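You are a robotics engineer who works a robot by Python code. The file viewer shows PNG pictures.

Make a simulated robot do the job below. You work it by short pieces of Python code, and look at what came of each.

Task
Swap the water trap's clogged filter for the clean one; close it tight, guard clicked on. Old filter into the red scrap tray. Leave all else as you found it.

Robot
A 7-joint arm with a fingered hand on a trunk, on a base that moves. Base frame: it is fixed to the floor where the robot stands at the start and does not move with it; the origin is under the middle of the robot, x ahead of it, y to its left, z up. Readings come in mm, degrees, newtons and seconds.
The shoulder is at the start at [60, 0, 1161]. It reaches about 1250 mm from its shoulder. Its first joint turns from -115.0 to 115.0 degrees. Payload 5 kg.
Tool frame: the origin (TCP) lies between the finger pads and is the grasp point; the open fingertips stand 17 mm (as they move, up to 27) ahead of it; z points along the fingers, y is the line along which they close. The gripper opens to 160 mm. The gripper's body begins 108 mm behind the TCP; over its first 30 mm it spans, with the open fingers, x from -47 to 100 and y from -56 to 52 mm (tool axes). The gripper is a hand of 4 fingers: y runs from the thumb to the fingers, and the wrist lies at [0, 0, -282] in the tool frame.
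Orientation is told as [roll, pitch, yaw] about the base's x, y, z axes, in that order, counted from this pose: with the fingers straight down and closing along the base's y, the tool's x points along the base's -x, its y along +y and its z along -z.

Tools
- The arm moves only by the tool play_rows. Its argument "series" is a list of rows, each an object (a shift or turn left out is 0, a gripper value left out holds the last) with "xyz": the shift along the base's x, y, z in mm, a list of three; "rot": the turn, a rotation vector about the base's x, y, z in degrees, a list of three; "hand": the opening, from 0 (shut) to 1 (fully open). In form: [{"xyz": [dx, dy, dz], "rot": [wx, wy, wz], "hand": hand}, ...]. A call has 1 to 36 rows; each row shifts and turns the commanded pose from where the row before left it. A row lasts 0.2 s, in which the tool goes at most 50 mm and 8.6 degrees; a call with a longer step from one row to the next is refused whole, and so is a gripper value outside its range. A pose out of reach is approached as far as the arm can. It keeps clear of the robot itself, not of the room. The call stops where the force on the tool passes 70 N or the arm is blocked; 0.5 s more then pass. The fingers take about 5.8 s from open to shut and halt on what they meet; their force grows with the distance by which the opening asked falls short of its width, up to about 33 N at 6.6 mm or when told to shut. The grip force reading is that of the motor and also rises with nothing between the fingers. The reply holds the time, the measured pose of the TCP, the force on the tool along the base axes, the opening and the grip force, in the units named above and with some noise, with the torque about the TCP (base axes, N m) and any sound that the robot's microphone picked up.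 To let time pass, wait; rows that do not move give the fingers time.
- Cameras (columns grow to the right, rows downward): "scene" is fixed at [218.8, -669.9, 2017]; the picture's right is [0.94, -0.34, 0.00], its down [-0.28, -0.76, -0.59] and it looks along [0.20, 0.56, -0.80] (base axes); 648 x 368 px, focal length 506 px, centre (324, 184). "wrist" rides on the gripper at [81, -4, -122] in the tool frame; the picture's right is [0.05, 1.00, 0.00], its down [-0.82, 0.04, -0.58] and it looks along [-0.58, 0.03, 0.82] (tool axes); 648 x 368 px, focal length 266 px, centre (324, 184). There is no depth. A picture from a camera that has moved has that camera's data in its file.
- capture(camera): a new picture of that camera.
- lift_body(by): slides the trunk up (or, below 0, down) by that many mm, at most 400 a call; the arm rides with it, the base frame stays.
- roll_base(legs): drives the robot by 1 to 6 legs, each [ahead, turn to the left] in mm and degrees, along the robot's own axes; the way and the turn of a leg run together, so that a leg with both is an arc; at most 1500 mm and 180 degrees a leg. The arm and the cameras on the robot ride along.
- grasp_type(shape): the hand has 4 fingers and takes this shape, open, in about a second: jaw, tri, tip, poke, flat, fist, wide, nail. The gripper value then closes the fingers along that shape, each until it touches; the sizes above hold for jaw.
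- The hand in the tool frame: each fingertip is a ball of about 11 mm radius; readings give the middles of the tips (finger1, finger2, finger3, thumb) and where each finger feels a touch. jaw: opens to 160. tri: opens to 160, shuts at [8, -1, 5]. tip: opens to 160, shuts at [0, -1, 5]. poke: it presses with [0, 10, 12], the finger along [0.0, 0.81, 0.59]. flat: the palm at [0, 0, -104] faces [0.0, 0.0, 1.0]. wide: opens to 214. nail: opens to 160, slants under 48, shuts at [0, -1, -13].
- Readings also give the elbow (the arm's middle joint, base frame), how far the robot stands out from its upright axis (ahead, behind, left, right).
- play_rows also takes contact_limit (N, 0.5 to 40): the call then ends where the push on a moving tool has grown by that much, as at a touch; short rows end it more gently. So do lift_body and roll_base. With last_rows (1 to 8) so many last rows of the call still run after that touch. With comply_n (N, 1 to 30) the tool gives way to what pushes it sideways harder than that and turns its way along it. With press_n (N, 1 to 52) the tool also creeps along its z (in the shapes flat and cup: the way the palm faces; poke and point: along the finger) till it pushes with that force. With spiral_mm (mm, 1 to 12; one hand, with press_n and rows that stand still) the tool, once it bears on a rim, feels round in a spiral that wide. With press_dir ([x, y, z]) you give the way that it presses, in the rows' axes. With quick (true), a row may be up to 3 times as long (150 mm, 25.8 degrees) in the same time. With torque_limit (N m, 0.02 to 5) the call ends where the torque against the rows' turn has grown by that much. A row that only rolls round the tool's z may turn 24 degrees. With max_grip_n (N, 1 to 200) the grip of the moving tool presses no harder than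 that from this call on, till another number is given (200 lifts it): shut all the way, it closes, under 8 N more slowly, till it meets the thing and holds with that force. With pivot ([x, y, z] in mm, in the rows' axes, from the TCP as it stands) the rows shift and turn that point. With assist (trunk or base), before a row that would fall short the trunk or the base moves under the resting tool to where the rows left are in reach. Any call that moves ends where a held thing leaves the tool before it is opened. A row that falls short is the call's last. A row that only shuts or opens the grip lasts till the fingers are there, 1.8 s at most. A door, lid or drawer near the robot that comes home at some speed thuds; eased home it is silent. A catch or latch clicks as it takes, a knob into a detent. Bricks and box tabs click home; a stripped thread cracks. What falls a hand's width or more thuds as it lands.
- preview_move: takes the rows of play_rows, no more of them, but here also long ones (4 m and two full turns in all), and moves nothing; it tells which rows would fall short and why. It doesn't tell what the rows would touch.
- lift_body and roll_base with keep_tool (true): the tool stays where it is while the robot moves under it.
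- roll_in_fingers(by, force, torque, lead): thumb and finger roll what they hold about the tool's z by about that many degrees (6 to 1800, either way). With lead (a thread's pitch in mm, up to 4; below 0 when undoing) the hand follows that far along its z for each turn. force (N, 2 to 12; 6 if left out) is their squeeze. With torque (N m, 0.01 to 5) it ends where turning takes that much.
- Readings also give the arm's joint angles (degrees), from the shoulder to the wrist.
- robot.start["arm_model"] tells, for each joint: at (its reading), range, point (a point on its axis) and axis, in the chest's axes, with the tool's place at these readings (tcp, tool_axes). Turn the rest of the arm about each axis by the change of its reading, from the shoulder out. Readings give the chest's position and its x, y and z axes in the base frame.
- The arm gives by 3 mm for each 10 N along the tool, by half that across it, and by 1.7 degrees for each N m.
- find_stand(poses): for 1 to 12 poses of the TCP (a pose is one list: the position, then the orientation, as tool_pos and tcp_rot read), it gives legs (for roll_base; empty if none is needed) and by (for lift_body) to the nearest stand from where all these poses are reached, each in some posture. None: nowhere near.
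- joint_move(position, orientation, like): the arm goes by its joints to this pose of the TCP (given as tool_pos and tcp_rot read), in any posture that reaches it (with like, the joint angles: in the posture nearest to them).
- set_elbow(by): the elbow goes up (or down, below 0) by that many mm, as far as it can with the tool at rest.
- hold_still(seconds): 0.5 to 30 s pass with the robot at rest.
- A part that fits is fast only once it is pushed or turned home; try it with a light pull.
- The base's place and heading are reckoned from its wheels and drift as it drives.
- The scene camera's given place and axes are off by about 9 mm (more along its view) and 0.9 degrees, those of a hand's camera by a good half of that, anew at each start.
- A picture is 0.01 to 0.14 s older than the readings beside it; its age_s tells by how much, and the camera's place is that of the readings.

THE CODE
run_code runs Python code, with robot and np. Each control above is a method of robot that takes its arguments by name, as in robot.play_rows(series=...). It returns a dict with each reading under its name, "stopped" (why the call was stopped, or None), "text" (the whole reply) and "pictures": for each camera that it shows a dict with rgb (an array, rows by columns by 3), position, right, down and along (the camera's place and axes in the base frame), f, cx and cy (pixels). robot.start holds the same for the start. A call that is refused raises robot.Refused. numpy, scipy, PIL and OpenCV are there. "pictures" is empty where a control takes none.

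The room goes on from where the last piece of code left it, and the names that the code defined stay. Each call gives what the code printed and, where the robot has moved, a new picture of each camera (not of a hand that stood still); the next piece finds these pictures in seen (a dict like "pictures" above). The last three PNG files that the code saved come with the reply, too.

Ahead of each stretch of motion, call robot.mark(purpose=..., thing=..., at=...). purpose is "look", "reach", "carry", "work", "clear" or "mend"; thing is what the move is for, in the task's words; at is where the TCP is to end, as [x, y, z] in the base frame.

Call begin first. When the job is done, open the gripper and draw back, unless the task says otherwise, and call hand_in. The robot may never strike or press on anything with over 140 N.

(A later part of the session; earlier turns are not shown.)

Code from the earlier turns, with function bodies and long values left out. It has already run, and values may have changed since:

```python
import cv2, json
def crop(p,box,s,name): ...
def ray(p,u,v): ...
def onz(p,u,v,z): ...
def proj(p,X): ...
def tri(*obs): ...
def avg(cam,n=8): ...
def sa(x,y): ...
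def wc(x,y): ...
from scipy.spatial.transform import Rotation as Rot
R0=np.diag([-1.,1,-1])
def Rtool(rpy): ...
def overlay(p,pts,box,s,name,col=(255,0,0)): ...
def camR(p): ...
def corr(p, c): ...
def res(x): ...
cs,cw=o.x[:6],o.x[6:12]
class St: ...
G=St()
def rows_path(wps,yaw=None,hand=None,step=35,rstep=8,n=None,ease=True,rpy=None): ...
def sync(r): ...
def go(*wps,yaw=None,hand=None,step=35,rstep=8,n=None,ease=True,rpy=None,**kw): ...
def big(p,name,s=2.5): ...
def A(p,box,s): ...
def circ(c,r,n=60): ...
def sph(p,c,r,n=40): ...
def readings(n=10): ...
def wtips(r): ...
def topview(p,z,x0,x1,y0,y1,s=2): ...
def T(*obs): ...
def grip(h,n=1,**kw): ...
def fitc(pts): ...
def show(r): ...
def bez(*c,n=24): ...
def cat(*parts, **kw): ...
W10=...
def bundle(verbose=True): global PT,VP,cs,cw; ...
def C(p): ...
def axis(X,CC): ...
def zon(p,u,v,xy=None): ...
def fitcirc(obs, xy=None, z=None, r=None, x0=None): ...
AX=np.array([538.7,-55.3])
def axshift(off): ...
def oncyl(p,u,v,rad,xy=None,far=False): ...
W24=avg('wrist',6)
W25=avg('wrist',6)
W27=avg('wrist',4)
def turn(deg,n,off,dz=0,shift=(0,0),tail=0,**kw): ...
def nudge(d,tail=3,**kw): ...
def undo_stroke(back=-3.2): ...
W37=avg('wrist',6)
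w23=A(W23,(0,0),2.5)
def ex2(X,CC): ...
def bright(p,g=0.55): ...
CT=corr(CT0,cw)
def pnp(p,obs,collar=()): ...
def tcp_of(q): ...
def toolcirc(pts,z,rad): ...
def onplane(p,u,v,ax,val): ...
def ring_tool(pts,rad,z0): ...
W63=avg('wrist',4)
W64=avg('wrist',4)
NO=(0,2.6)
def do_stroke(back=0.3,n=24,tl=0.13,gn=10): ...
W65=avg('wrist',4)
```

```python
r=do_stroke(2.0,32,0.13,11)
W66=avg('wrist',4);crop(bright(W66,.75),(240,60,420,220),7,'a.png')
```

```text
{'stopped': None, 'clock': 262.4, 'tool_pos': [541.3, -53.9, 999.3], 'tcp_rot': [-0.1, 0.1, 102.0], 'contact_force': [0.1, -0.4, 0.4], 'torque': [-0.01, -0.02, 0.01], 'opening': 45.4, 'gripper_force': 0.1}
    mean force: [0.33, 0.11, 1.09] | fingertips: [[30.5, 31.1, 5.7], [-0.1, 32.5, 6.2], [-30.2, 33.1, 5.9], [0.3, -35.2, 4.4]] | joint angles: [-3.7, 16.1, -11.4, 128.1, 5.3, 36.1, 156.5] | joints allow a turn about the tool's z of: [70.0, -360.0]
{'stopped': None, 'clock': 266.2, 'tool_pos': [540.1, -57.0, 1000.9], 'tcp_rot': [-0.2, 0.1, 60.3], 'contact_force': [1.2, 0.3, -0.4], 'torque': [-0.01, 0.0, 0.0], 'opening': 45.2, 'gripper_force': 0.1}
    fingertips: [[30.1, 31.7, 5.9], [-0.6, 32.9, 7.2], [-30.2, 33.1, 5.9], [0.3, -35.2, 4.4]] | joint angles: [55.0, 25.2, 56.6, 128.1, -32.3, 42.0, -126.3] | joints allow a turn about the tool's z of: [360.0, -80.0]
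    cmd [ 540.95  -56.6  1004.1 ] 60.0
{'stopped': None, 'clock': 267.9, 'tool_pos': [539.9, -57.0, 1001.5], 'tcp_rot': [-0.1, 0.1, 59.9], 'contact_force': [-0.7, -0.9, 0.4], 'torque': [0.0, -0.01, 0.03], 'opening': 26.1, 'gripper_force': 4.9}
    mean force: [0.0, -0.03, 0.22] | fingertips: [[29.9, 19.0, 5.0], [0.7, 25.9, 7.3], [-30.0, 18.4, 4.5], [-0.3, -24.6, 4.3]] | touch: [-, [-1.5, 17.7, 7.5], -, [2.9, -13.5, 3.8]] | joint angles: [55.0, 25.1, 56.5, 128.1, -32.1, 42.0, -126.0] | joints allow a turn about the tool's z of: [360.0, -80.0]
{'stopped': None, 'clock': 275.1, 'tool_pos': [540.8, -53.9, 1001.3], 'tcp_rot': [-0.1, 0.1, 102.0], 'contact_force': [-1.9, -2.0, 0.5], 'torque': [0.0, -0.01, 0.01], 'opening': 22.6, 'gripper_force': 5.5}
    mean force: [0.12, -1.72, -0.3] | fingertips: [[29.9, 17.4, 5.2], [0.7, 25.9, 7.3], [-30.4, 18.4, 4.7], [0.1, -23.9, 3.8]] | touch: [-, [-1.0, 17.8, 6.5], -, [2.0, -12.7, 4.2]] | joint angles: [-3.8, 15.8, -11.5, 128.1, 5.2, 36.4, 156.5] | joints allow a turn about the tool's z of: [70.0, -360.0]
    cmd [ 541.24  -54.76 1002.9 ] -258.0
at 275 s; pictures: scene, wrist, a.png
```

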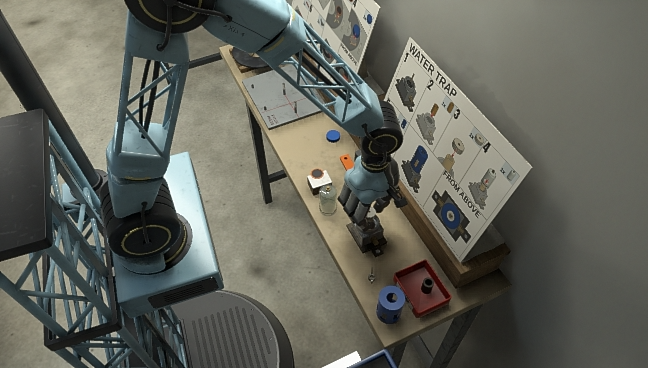

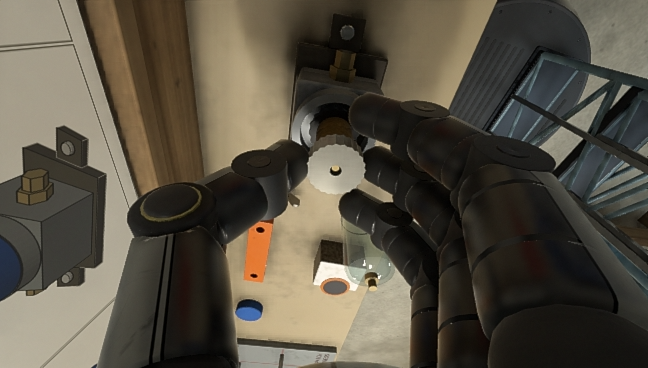

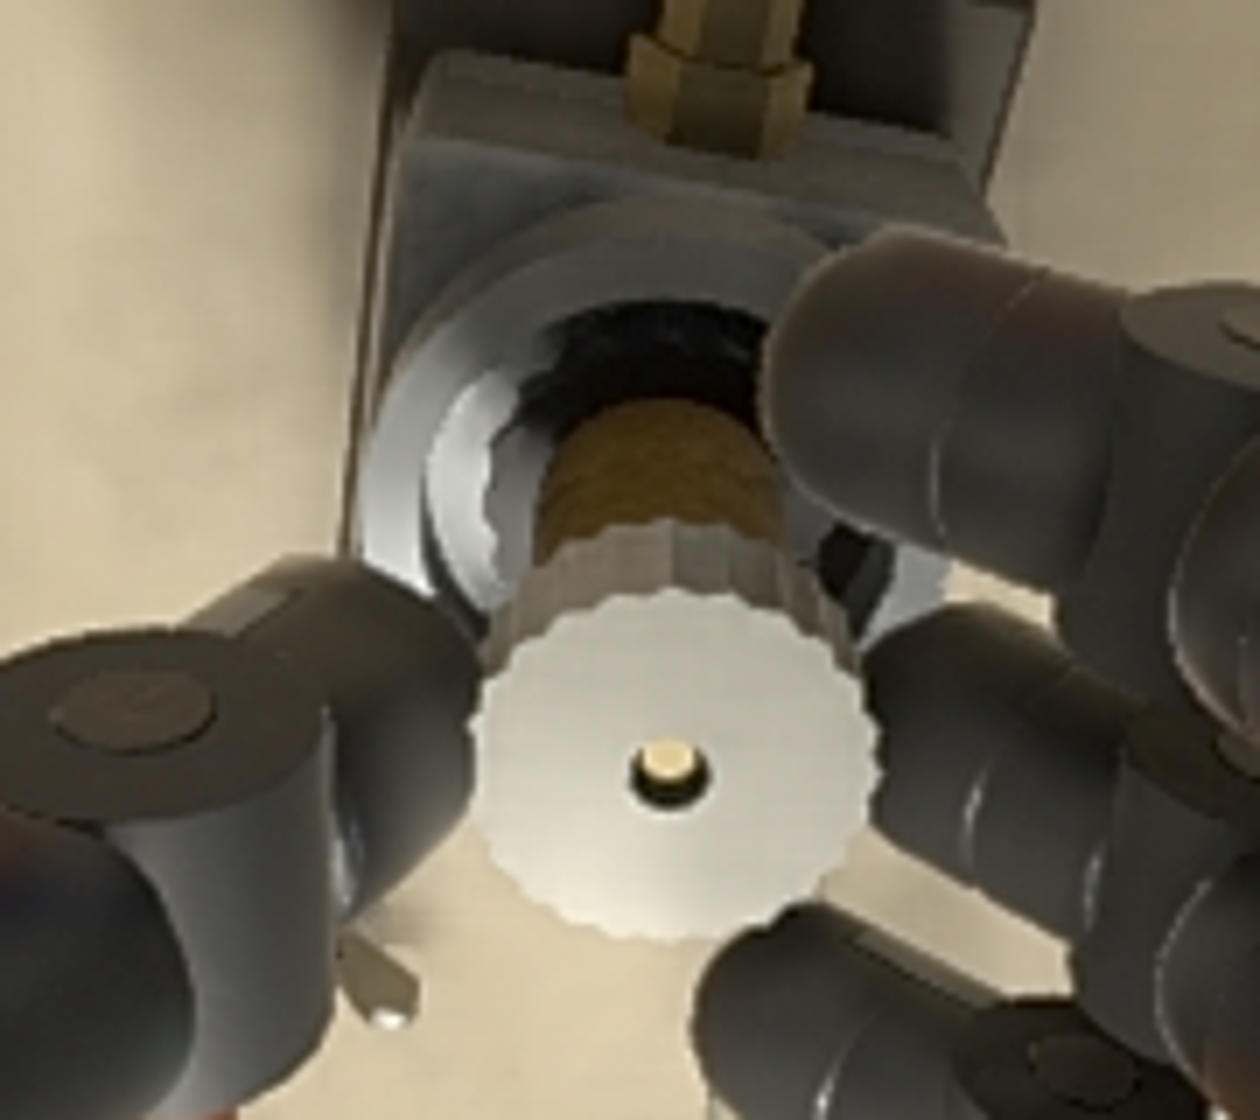

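```python
grip(0.28,1)
turn(60-G.yaw,15,NO,dz=-0.3,shift=axshift(NO)+[0,-0.4])
grip(0.08,2,max_grip_n=14)
r=turn(-200,33,NO,dz=-0.6,tail=3,torque_limit=0.18)
W67=avg('wrist',4);crop(bright(W67,.75),(240,60,420,220),7,'a.png')
```

```text
{'stopped': None, 'clock': 276.7, 'tool_pos': [541.0, -53.8, 1001.3], 'tcp_rot': [-0.2, 0.1, 102.0], 'contact_force': [-0.3, -0.8, -0.3], 'torque': [0.01, 0.02, -0.01], 'opening': 44.5, 'gripper_force': 0.0}
    mean force: [-0.32, -0.5, -0.36] | fingertips: [[29.5, 30.9, 5.4], [-0.6, 33.8, 5.6], [-30.3, 31.8, 6.1], [0.1, -34.7, 3.2]] | joint angles: [-3.8, 15.8, -11.5, 128.1, 5.2, 36.3, 156.4] | joints allow a turn about the tool's z of: [70.0, -360.0]
{'stopped': None, 'clock': 280.4, 'tool_pos': [538.8, -57.0, 1001.1], 'tcp_rot': [-0.4, 0.3, 60.4], 'contact_force': [0.1, -0.4, -0.5], 'torque': [0.01, 0.0, 0.04], 'opening': 44.9, 'gripper_force': 0.1}
    fingertips: [[30.3, 32.5, 5.3], [0.2, 33.4, 5.9], [-30.3, 33.4, 6.6], [0.1, -34.7, 3.2]] | joint angles: [54.9, 25.1, 56.6, 128.2, -32.6, 42.0, -126.1] | joints allow a turn about the tool's z of: [360.0, -80.0]
    cmd [ 540.95  -57.   1002.6 ] 60.0
{'stopped': None, 'clock': 281.9, 'tool_pos': [539.3, -57.3, 1001.0], 'tcp_rot': [-0.3, 0.1, 60.0], 'contact_force': [2.1, -1.3, 0.8], 'torque': [0.03, 0.07, 0.02], 'opening': 21.5, 'gripper_force': 14.1}
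    mean force: [0.16, -0.24, 0.41] | fingertips: [[30.3, 13.8, 4.1], [0.8, 27.0, 6.6], [-30.1, 13.2, 3.5], [0.6, -22.6, 4.6]] | touch: [-, [0.0, 18.8, 7.2], -, [0.3, -12.9, 3.7]] | joint angles: [54.9, 25.1, 56.5, 128.1, -32.4, 42.0, -125.9] | joints allow a turn about the tool's z of: [360.0, -80.0]
{'stopped': 'stopped in row 28: the torque grew by the amount asked; the commanded pose is now the measured one', 'clock': 288.1, 'tool_pos': [534.2, -55.4, 1000.6], 'tcp_rot': [0.0, 0.3, -100.7], 'contact_force': [-0.7, -0.7, -0.5], 'torque': [0.01, -0.02, 0.09], 'opening': 19.9, 'gripper_force': 14.0}
    fingertips: [[30.1, 12.8, 4.1], [0.8, 27.0, 6.6], [-30.3, 12.8, 4.9], [-0.5, -20.9, 3.0]] | touch: [-, [-0.9, 18.4, 6.7], -, [1.0, -10.8, 3.3]] | joint angles: [24.0, 15.9, 19.2, 128.8, -8.2, 36.4, 11.8] | joints allow a turn about the tool's z of: [230.0, -240.0] | stopped in row 28: the torque grew by the amount asked; the commanded pose is now the measured one
    cmd [ 534.2  -55.4 1000.6] -100.69999999999999
at 288 s; pictures: scene, wrist, a.png
```

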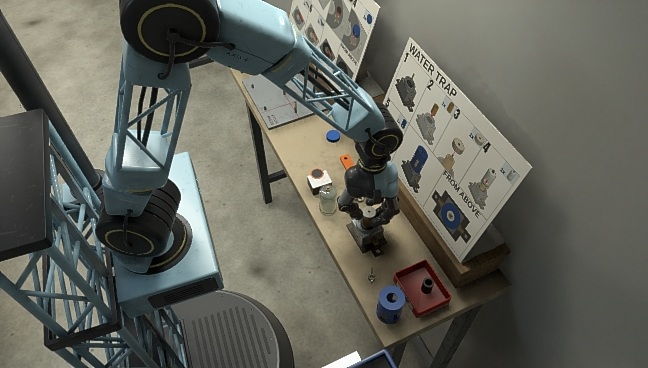

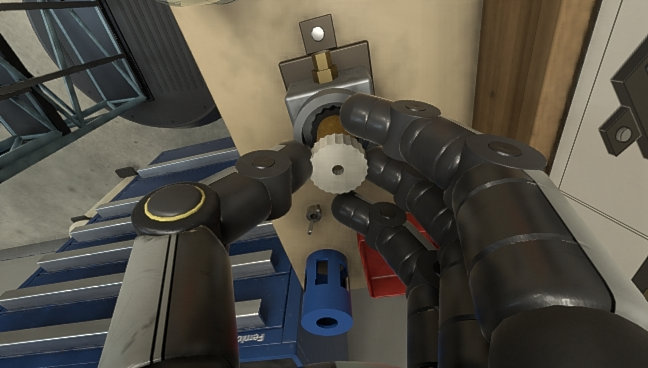

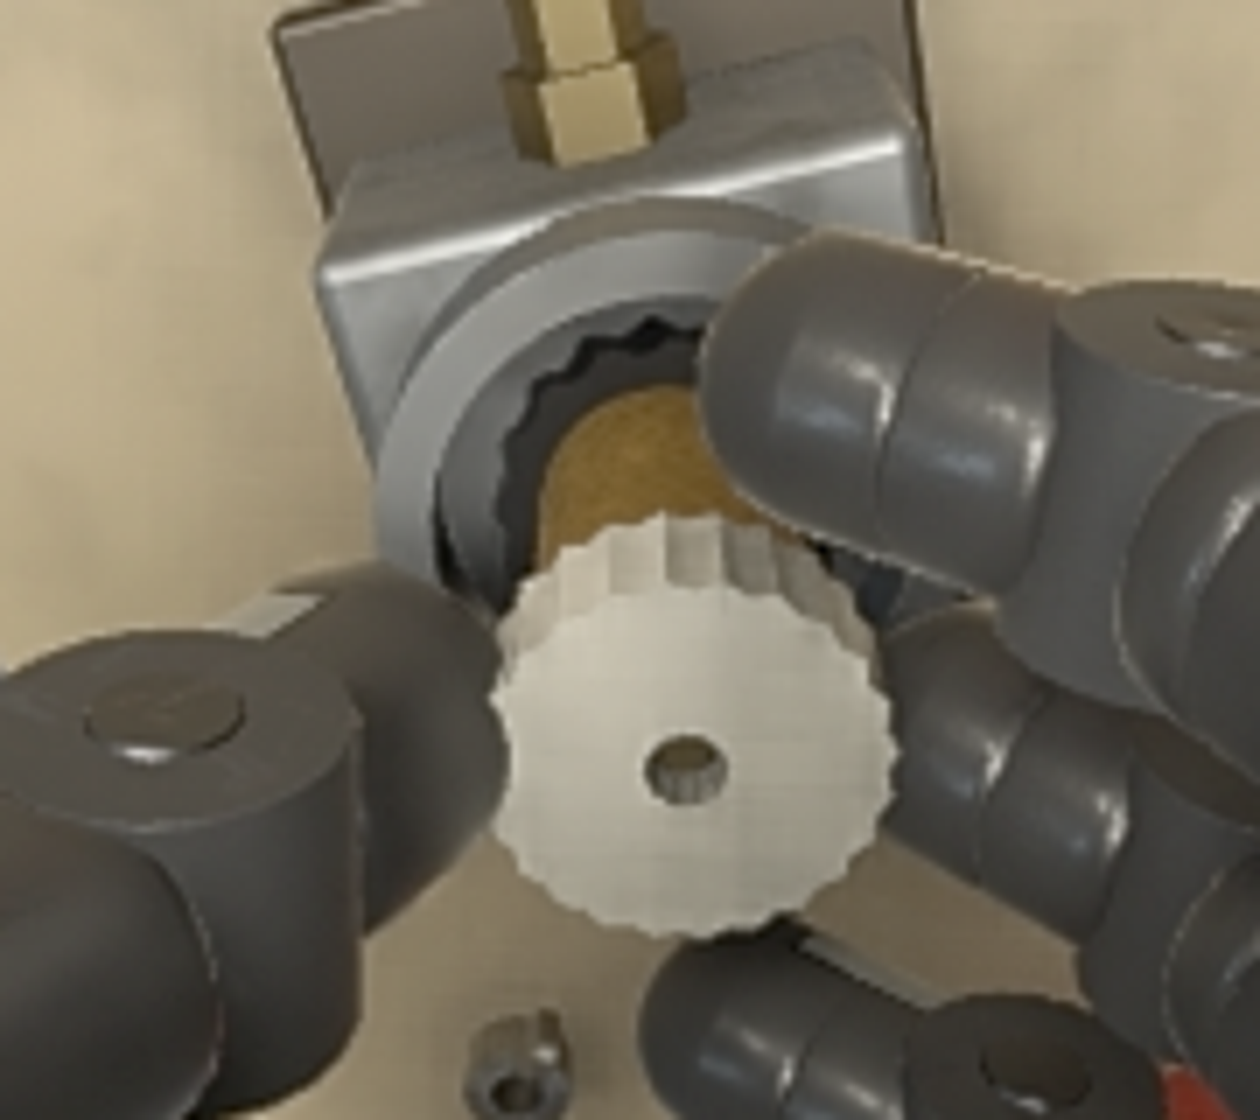

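```python
r=turn(-7,7,(0,3.8),tail=3,torque_limit=0.2)
W68=avg('wrist',4);crop(bright(W68,.75),(240,60,420,220),7,'a.png')
```

```text
{'stopped': None, 'clock': 291.8, 'tool_pos': [534.8, -54.4, 1000.9], 'tcp_rot': [-0.1, 0.3, -107.8], 'contact_force': [-0.6, -0.2, 0.6], 'torque': [0.02, -0.01, 0.23], 'opening': 19.5, 'gripper_force': 13.8}
    mean force: [-0.77, -0.67, 0.96] | fingertips: [[30.1, 12.8, 4.1], [0.8, 27.0, 6.6], [-30.3, 12.8, 4.9], [0.1, -22.1, 3.6]] | touch: [-, [-0.5, 18.4, 7.7], -, [1.2, -11.5, 4.3]] | joint angles: [22.6, 15.8, 17.7, 128.8, -7.5, 36.4, 18.3] | joints allow a turn about the tool's z of: [220.0, -250.0]
    cmd [ 534.31  -54.95 1000.6 ] -107.69999999999999
at 292 s; pictures: scene, wrist, a.png
```

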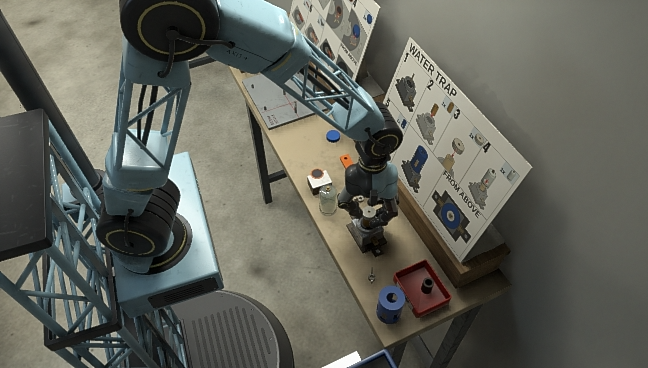

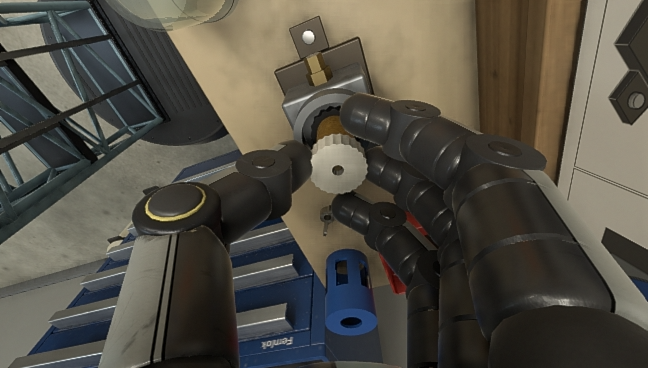

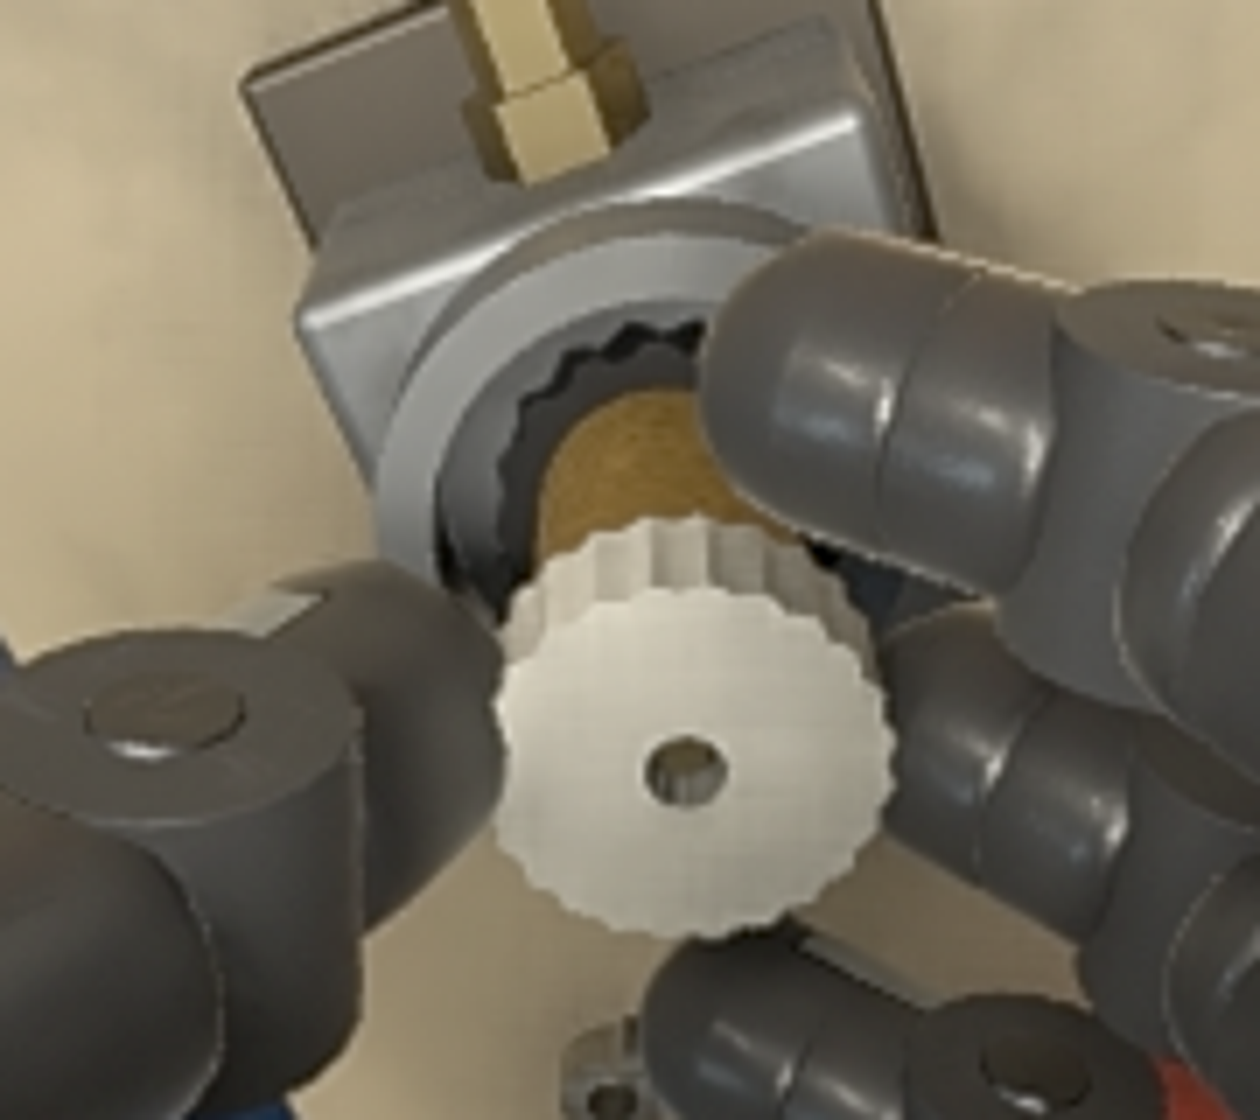

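```python
def phase(p,hole,z=1003,ranges=((-60,60),(120,240)),N=None):
    q=corr(p,cw);c=onz(q,*hole,z);yawc=np.arctan2(*(q['position'][:2]-c[:2])[::-1])
    th=np.concatenate([np.radians(np.arange(a,b,.5)) for a,b in ranges])+yawc
    rr=np.arange(15.2,16.7,.15)
    X=c+np.stack([np.outer(rr,np.cos(th)),np.outer(rr,np.sin(th)),0*np.outer(rr,th)],-1)
    uv=proj(q,X).astype(np.float32)-.5;g=cv2.remap(p['rgb'].astype(np.float32).mean(2),uv[...,0],uv[...,1],cv2.INTER_CUBIC).mean(0)
    from scipy.ndimage import uniform_filter1d
    g=g-uniform_filter1d(g,30)
    Z={n:(g*np.exp(1j*n*th)).mean() for n in range(18,31)}
    n=max(Z,key=lambda k:abs(Z[k]));return n,round(abs(Z[24]),1),round(np.degrees(np.angle(Z[24]))/24,2)
for nm,p,h in [('W66',W66,(670,774)),('W67',W67,(686,770)),('W68',W68,(686,772))]:
    hh=(240+h[0]/7,60+h[1]/7);print(nm,phase(p,hh),phase(p,hh,ranges=((-60,60),)),phase(p,hh,ranges=((120,240),)))
```

```text
W66 (24, np.float64(8.0), np.float64(1.19)) (24, np.float64(11.5), np.float64(1.23)) (24, np.float64(5.4), np.float64(0.88))
W67 (24, np.float64(5.8), np.float64(0.07)) (24, np.float64(4.6), np.float64(0.37)) (24, np.float64(7.1), np.float64(-0.11))
W68 (24, np.float64(6.9), np.float64(-3.43)) (24, np.float64(7.4), np.float64(-3.31)) (24, np.float64(6.5), np.float64(-3.65))
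at 292 s; pictures: none, as the robot has not moved
```

```python
grip(0.02,1,max_grip_n=24)
r=turn(-8,8,(0,3.8),tail=3,torque_limit=0.14)
W69=avg('wrist',4);crop(bright(W69,.75),(240,60,420,220),7,'a.png')
```

```text
{'stopped': None, 'clock': 292.3, 'tool_pos': [534.3, -54.3, 1000.7], 'tcp_rot': [-0.1, 0.3, -107.8], 'contact_force': [-2.5, 0.3, 0.9], 'torque': [0.01, -0.04, 0.24], 'opening': 18.8, 'gripper_force': 23.7}
    mean force: [-1.0, -0.59, 0.31] | fingertips: [[30.5, 7.7, 1.9], [0.8, 27.0, 6.6], [-30.4, 7.9, 2.2], [0.6, -21.4, 3.0]] | touch: [-, [-1.2, 20.3, 6.7], -, [0.6, -11.0, 2.1]] | joint angles: [22.6, 15.8, 17.7, 128.9, -7.5, 36.3, 18.3] | joints allow a turn about the tool's z of: [220.0, -250.0]
{'stopped': None, 'clock': 295.0, 'tool_pos': [535.1, -55.0, 1001.7], 'tcp_rot': [-0.1, 0.3, -115.4], 'contact_force': [-3.5, -0.2, 1.0], 'torque': [-0.02, -0.1, 0.33], 'opening': 18.2, 'gripper_force': 24.1}
    mean force: [-2.75, 0.63, 0.25] | fingertips: [[29.4, 6.9, 2.0], [0.8, 27.0, 6.6], [-29.7, 6.7, 1.6], [0.6, -21.4, 3.0]] | touch: [-, [-1.2, 20.1, 6.5], -, [0.5, -10.6, 2.1]] | joint angles: [21.0, 15.7, 16.0, 128.8, -6.7, 36.3, 25.3] | joints allow a turn about the tool's z of: [210.0, -250.0]
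    cmd [ 534.51  -54.46 1000.6 ] -115.69999999999999
at 295 s; pictures: scene, wrist, a.png
```

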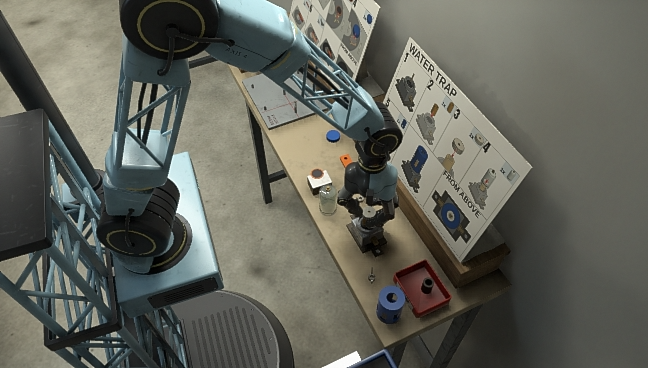

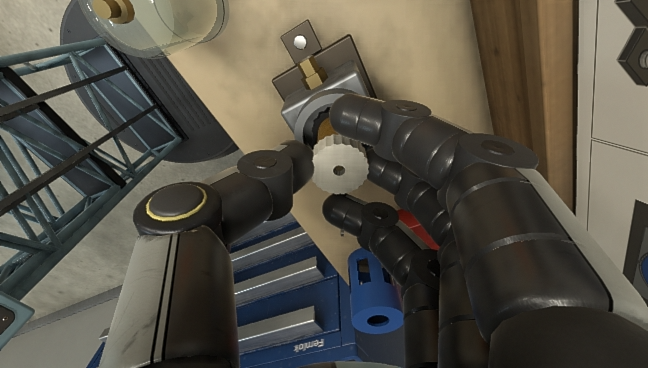

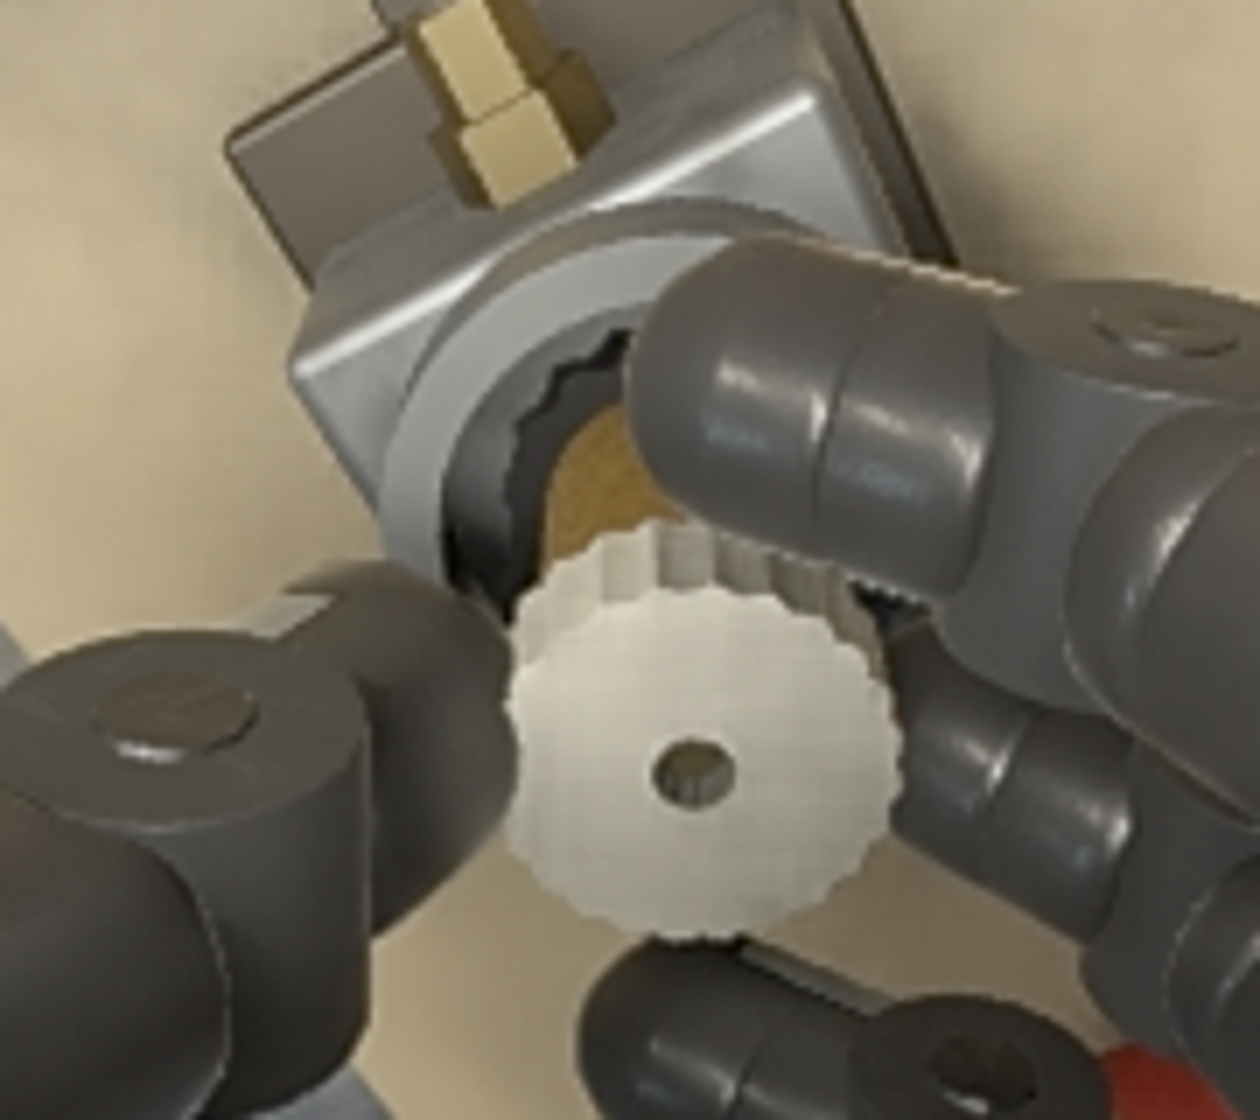

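```python
print(phase(W69,(240+694/7,60+773/7)),phase(W25,(240+622/7,60+776/7),ranges=((120,240),)),phase(W24,(160+757/4.5,10+621/4.5),ranges=((120,240),)))
robot.mark(purpose='clear',thing='filter nut',at=[535,-54.5,1040])
r=grip(0.30,1)
W70=avg('wrist',4)
bw=T(w23(868,299),(W37,547,62.5),(W27,566,51),(W10,0,0)) if False else T(w23(868,299),(W37,547,62.5),(W66,372.5,287.5))
print(bw)
robot.mark(purpose='reach',thing='bowl',at=[476,47,963])
p=G.pos.copy()
G.R=Rot.from_euler('xyz',[-0.1,0.25,G.yaw],degrees=True)
rows=cat(dict(wps=[[p[0],p[1],1028]],n=2,ease=False,hand=0.39),dict(bez=[[p[0]-5,p[1]+8,1050],[476,47,1060],[476,47,1020]],rpy=[0,0,0],n=14,ease=False,hand=0.39))
r=robot.play_rows(series=rows);G.yaw=0.;show(r);r71=r
W71=avg('wrist',6);crop(bright(W70,.75),(240,60,420,220),6,'a.png');crop(W71,(240,40,420,200),7,'b.png')
```

```text
(24, np.float64(6.4), np.float64(4.83)) (24, np.float64(3.0), np.float64(-1.96)) (24, np.float64(5.2), np.float64(-1.45))
{'stopped': None, 'clock': 296.7, 'tool_pos': [536.1, -54.1, 1003.1], 'tcp_rot': [-0.3, 0.2, -116.0], 'contact_force': [0.1, 0.7, -0.4], 'torque': [-0.03, 0.02, 0.02], 'opening': 47.4, 'gripper_force': 0.1}
    mean force: [-0.77, -0.26, 0.2] | fingertips: [[29.9, 33.9, 5.7], [-0.1, 35.4, 6.3], [-29.7, 34.0, 6.3], [-0.1, -36.8, 4.5]] | joint angles: [20.9, 15.8, 15.9, 128.7, -6.6, 36.5, 25.8] | joints allow a turn about the tool's z of: [210.0, -250.0]
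(array([475.3,  51.5, 994.4]), [0.8, 0.8, 0.7])
{'stopped': None, 'clock': 300.4, 'tool_pos': [476.2, 46.1, 1020.3], 'tcp_rot': [-0.1, 0.0, -0.5], 'contact_force': [-0.2, -0.1, 0.2], 'torque': [0.03, -0.03, 0.04], 'opening': 62.7, 'gripper_force': 0.1}
    fingertips: [[29.9, 40.7, 5.9], [-0.4, 41.3, 6.0], [-30.5, 41.7, 7.0], [-0.2, -44.5, 4.5]] | joint angles: [28.4, 9.7, 37.2, 135.8, -10.0, 36.9, -73.1] | joints allow a turn about the tool's z of: [260.0, -160.0]
at 300 s; pictures: scene, wrist, a.png, b.png
```

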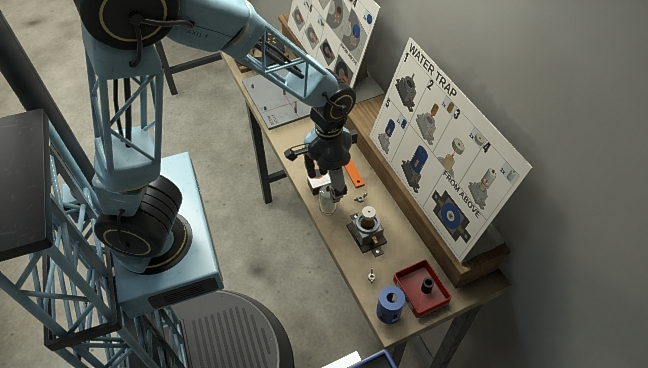

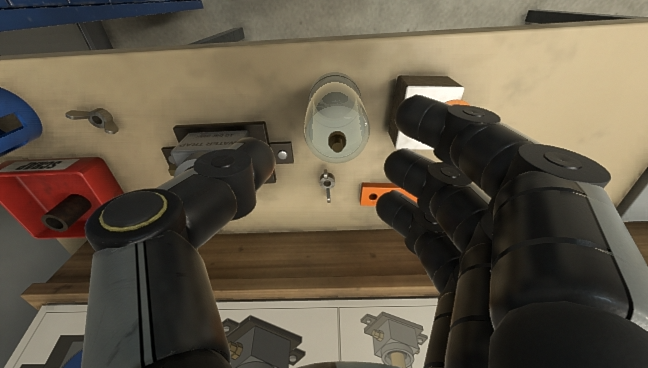

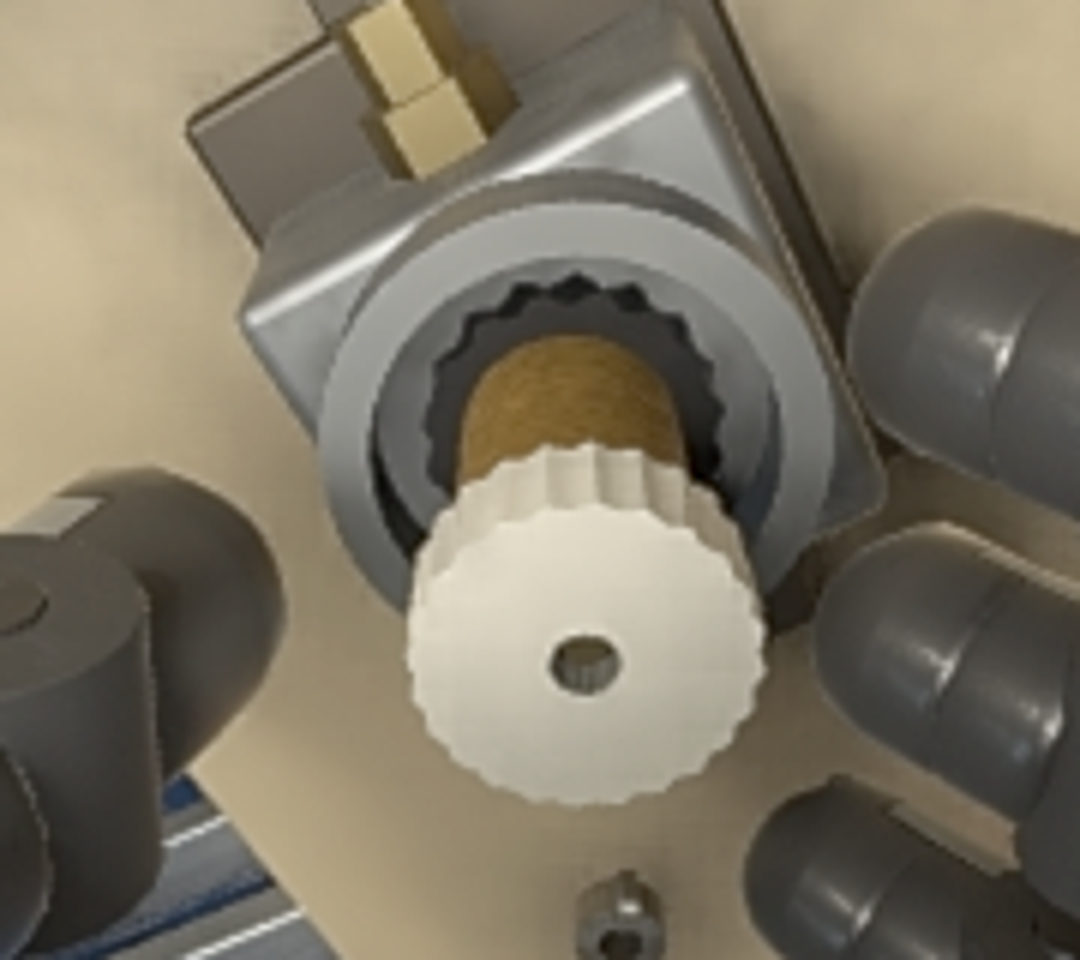

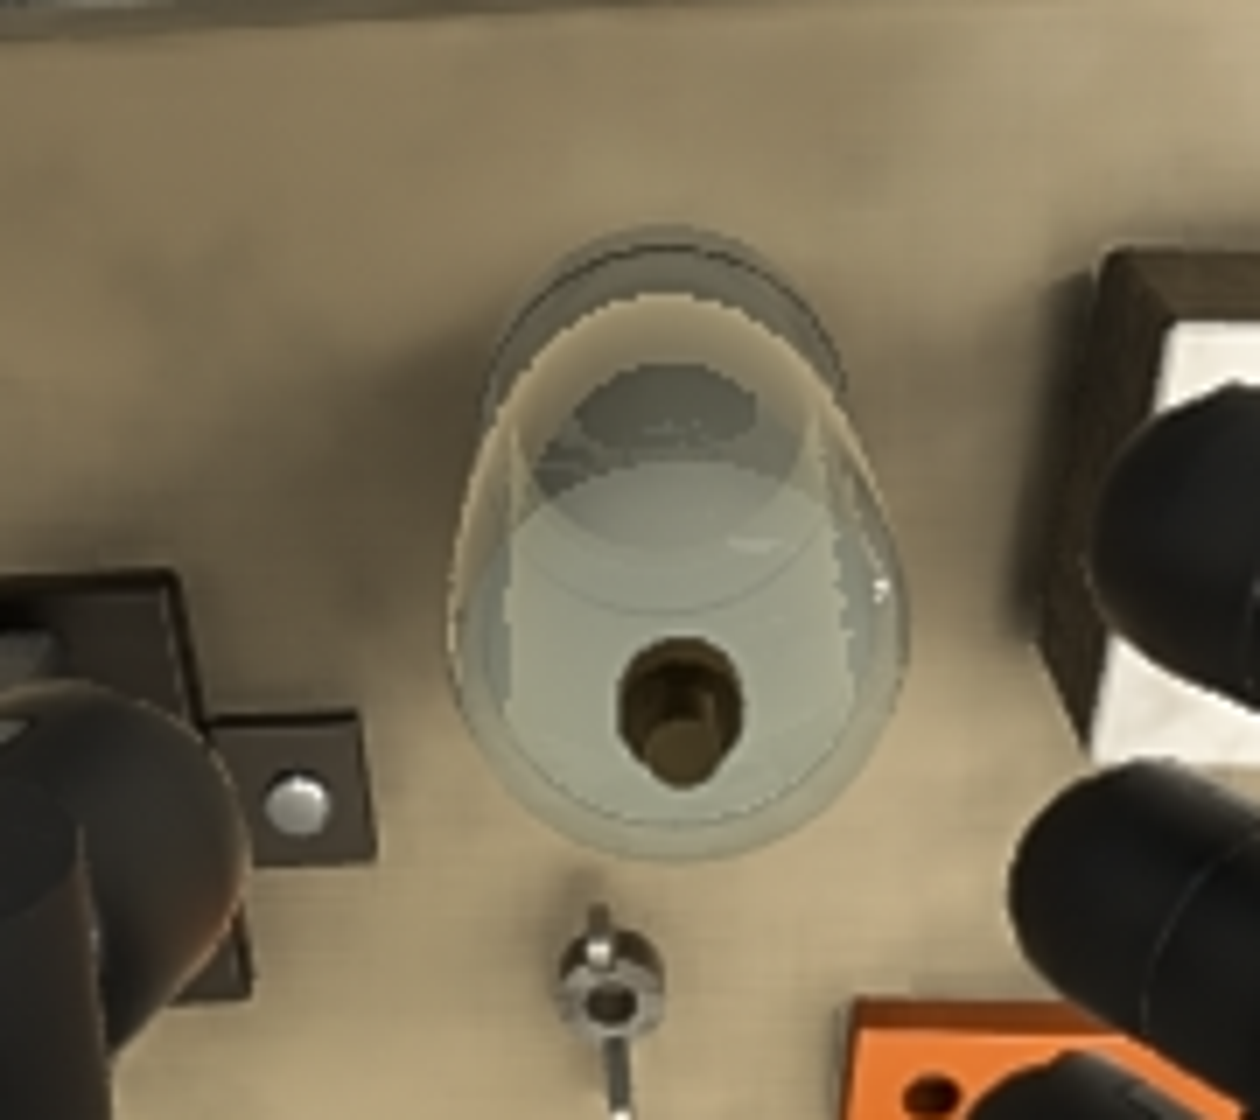

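```python
w71=A(W71,(240,40),7)
dr=onz(CT,*w71(682,753)[1:],1020.3-993.5);ft=toolcirc([w71(665,223),w71(481,420),w71(850,410),w71(530,285),w71(800,280)],1020.3-900.5,22.5);print(dr,ft)
c=(dr[:2]+ft[0][:2])/2;d=R0@np.r_[c-[3.8,1.8],0];print(d)
tgt=G.pos[:2]+d[:2]
r=go([*tgt,1005],[*tgt,963],step=22,hand=0.35)
W72=avg('wrist',6);r72=r
crop(W72,(250,70,420,240),7,'a.png')
```

```text
[-0.94  4.8  26.8 ] (array([  1.04,   5.31, 119.8 ]), array([-0.2 ,  1.66,  1.71,  0.34,  0.26]))
[3.75 3.26 0.  ]
{'stopped': None, 'clock': 301.6, 'tool_pos': [480.1, 49.4, 963.1], 'tcp_rot': [0.0, 0.2, -0.4], 'contact_force': [-0.7, -0.6, -0.3], 'torque': [0.01, 0.03, 0.0], 'opening': 56.3, 'gripper_force': 0.0}
    fingertips: [[30.1, 37.8, 5.9], [-0.5, 38.1, 6.0], [-30.4, 38.3, 6.2], [0.4, -41.9, 3.5]] | joint angles: [22.9, 17.2, 32.7, 137.2, -19.0, 29.7, -64.2] | joints allow a turn about the tool's z of: [320.0, -150.0]
at 302 s; pictures: scene, wrist, a.png
```

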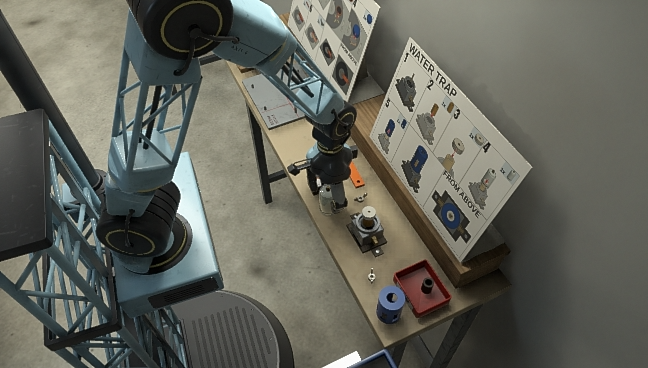

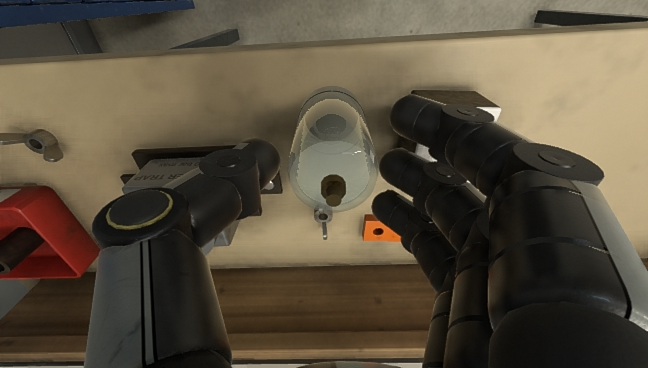

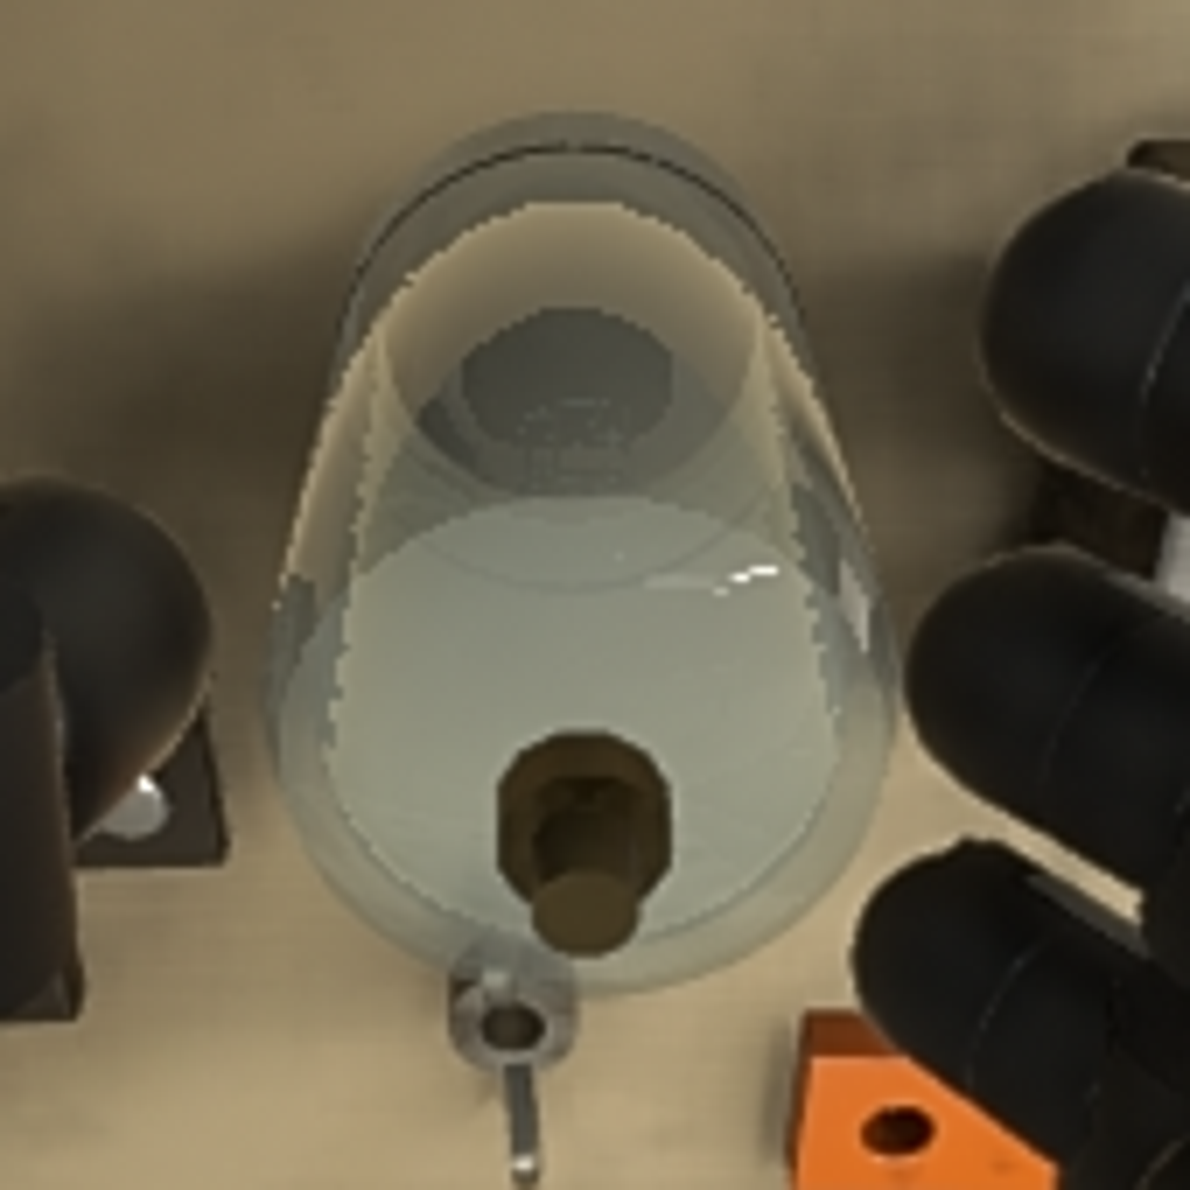

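```python
r=grip(0.0,3,max_grip_n=14)
W73=avg('wrist',6);crop(W73,(250,70,420,240),7,'a.png')
```

```text
{'stopped': None, 'clock': 304.9, 'tool_pos': [480.0, 49.4, 963.5], 'tcp_rot': [0.0, 0.1, -0.3], 'contact_force': [0.8, 0.7, 0.2], 'torque': [-0.02, 0.02, 0.01], 'opening': 30.1, 'gripper_force': 11.6}
    mean force: [0.02, -0.11, 0.08] | fingertips: [[29.1, 20.5, 5.7], [0.1, 32.6, 6.1], [-29.8, 6.2, 4.2], [0.3, -30.2, 3.5]] | touch: [[24.0, 15.6, 5.5], [1.9, 23.7, 5.9], -, [1.2, -21.2, 3.9]] | joint angles: [22.9, 17.1, 32.7, 137.3, -19.0, 29.7, -64.2] | joints allow a turn about the tool's z of: [320.0, -150.0]
at 305 s; pictures: scene, wrist, a.png
```

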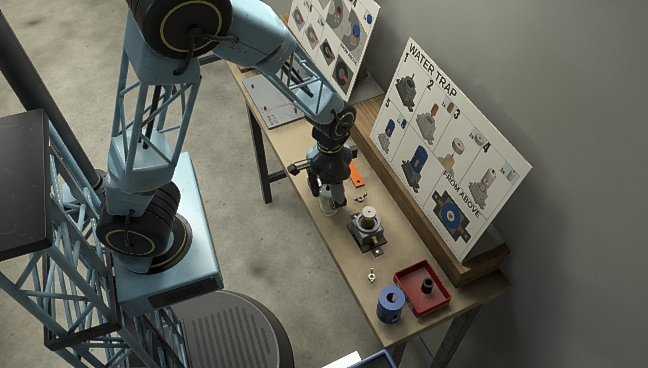

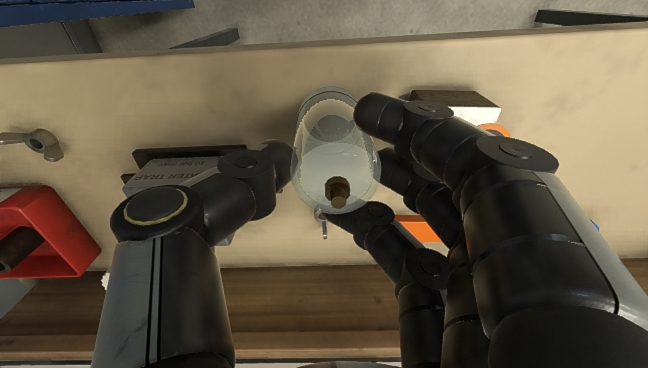

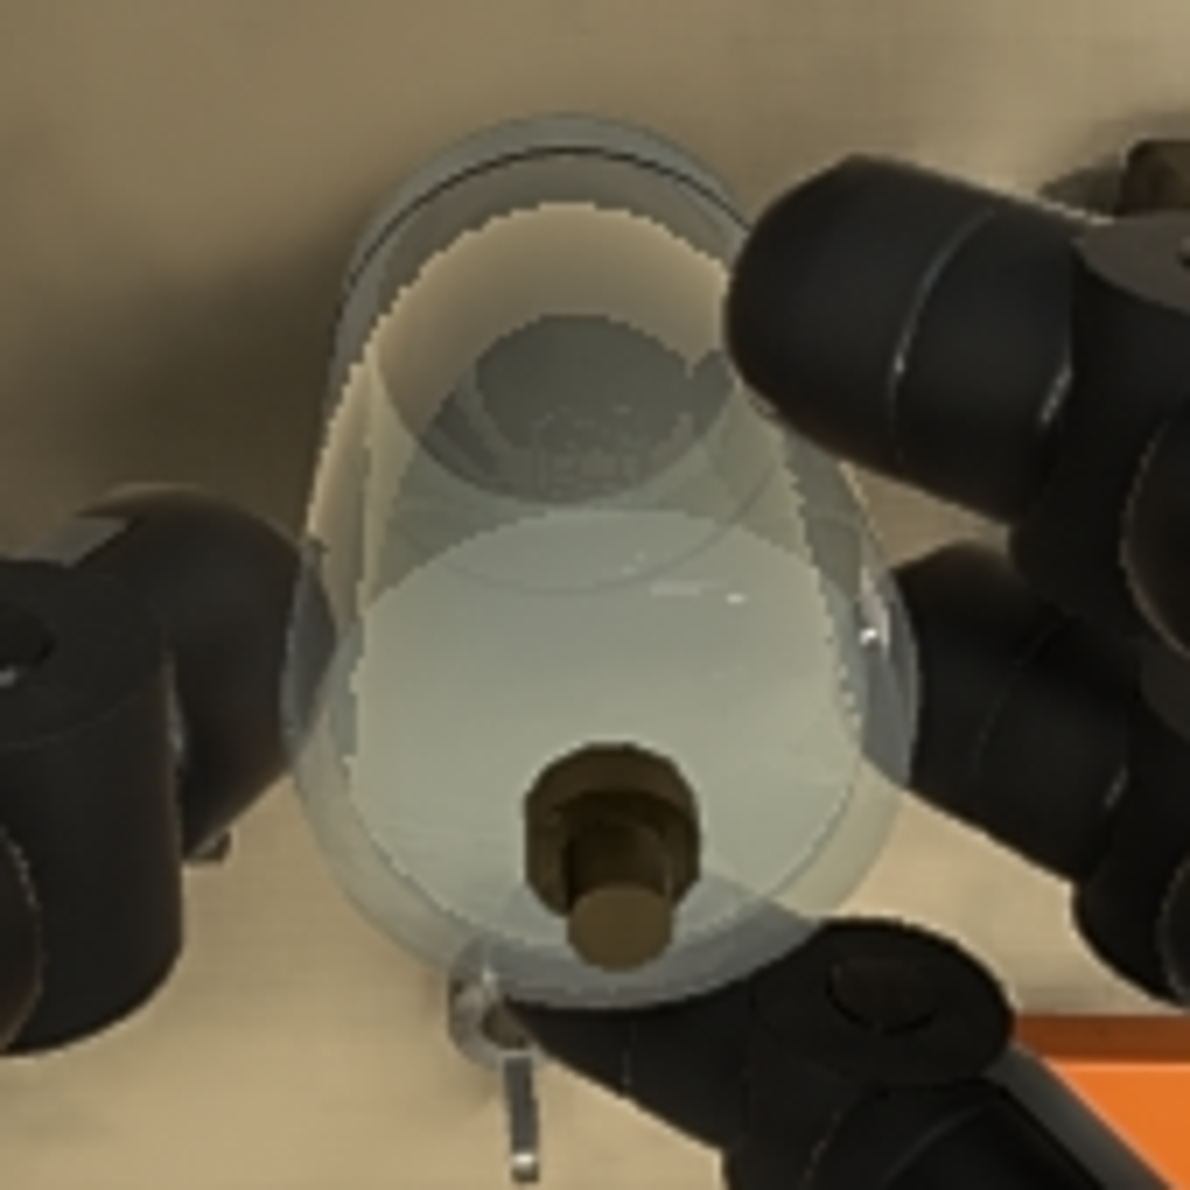

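```python
w72=A(W72,(250,70),7);w73=A(W73,(250,70),7)
ZD=963.1-993.0;ZF=963.1-900.5
def bowl_in_tool(ww,dr,ring):
    return onz(CT,*ww(*dr)[1:],ZD),toolcirc([ww(*a) for a in ring],ZF-10,23.0)
b72=bowl_in_tool(w72,(585,915),[(575,148),(450,181),(700,180),(372,250),(780,255)])
b73=bowl_in_tool(w73,(620,928),[(565,150),(440,184),(690,182),(363,252)])
print(b72,b73,sep='\n')
off=(b73[0]*0.64+b73[1][0]*0.36);off[2]=0
tg=np.r_[AX,0]-Rtool([2,0,60])@off;print(off,tg)
robot.mark(purpose='carry',thing='bowl',at=[float(tg[0]),float(tg[1]),1017])
p=G.pos.copy();G.R=Rot.from_euler('xyz',[0,0.1,-0.3],degrees=True)
rows=cat(dict(wps=[[p[0],p[1],975],[p[0],p[1],1020]],n=4,ease=False),dict(bez=[[p[0],p[1],1125],[500,10,1125],[tg[0],tg[1],1125],[tg[0],tg[1],1074]],rpy=[2,0,60],step=30))
r=robot.play_rows(series=rows);G.yaw=60.;show(r)
W74=avg('wrist',6);crop(W74,(250,70,420,240),7,'a.png');crop(W74,(230,0,430,150),7,'b.png')
```

```text
(array([  1.72,   1.02, -29.9 ]), (array([ 3.77,  1.24, 52.6 ]), array([-0.32, -0.09, -0.08,  0.44,  0.42])))
(array([  0.78,   3.38, -29.9 ]), (array([ 3.35,  0.05, 52.6 ]), array([-0.16, -0.18,  0.21,  0.24])))
[1.71 2.18 0.  ] [541.44 -54.91  -0.08]
{'stopped': None, 'clock': 308.4, 'tool_pos': [541.3, -55.1, 1075.0], 'tcp_rot': [2.3, -0.1, 60.0], 'contact_force': [-0.1, -0.3, -1.1], 'torque': [-0.03, 0.01, -0.04], 'opening': 28.9, 'gripper_force': 14.4}
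    fingertips: [[29.7, 19.4, 5.7], [0.1, 32.6, 6.1], [-30.2, 3.4, 4.5], [-0.6, -29.7, 3.4]] | touch: [[23.1, 15.5, 7.0], [1.2, 23.9, 5.8], -, [1.7, -19.6, 4.5]] | joint angles: [40.2, 12.5, 36.7, 123.3, -8.6, 48.9, -148.3] | joints allow a turn about the tool's z of: [330.0, -80.0]
at 308 s; pictures: scene, wrist, a.png, b.png
```

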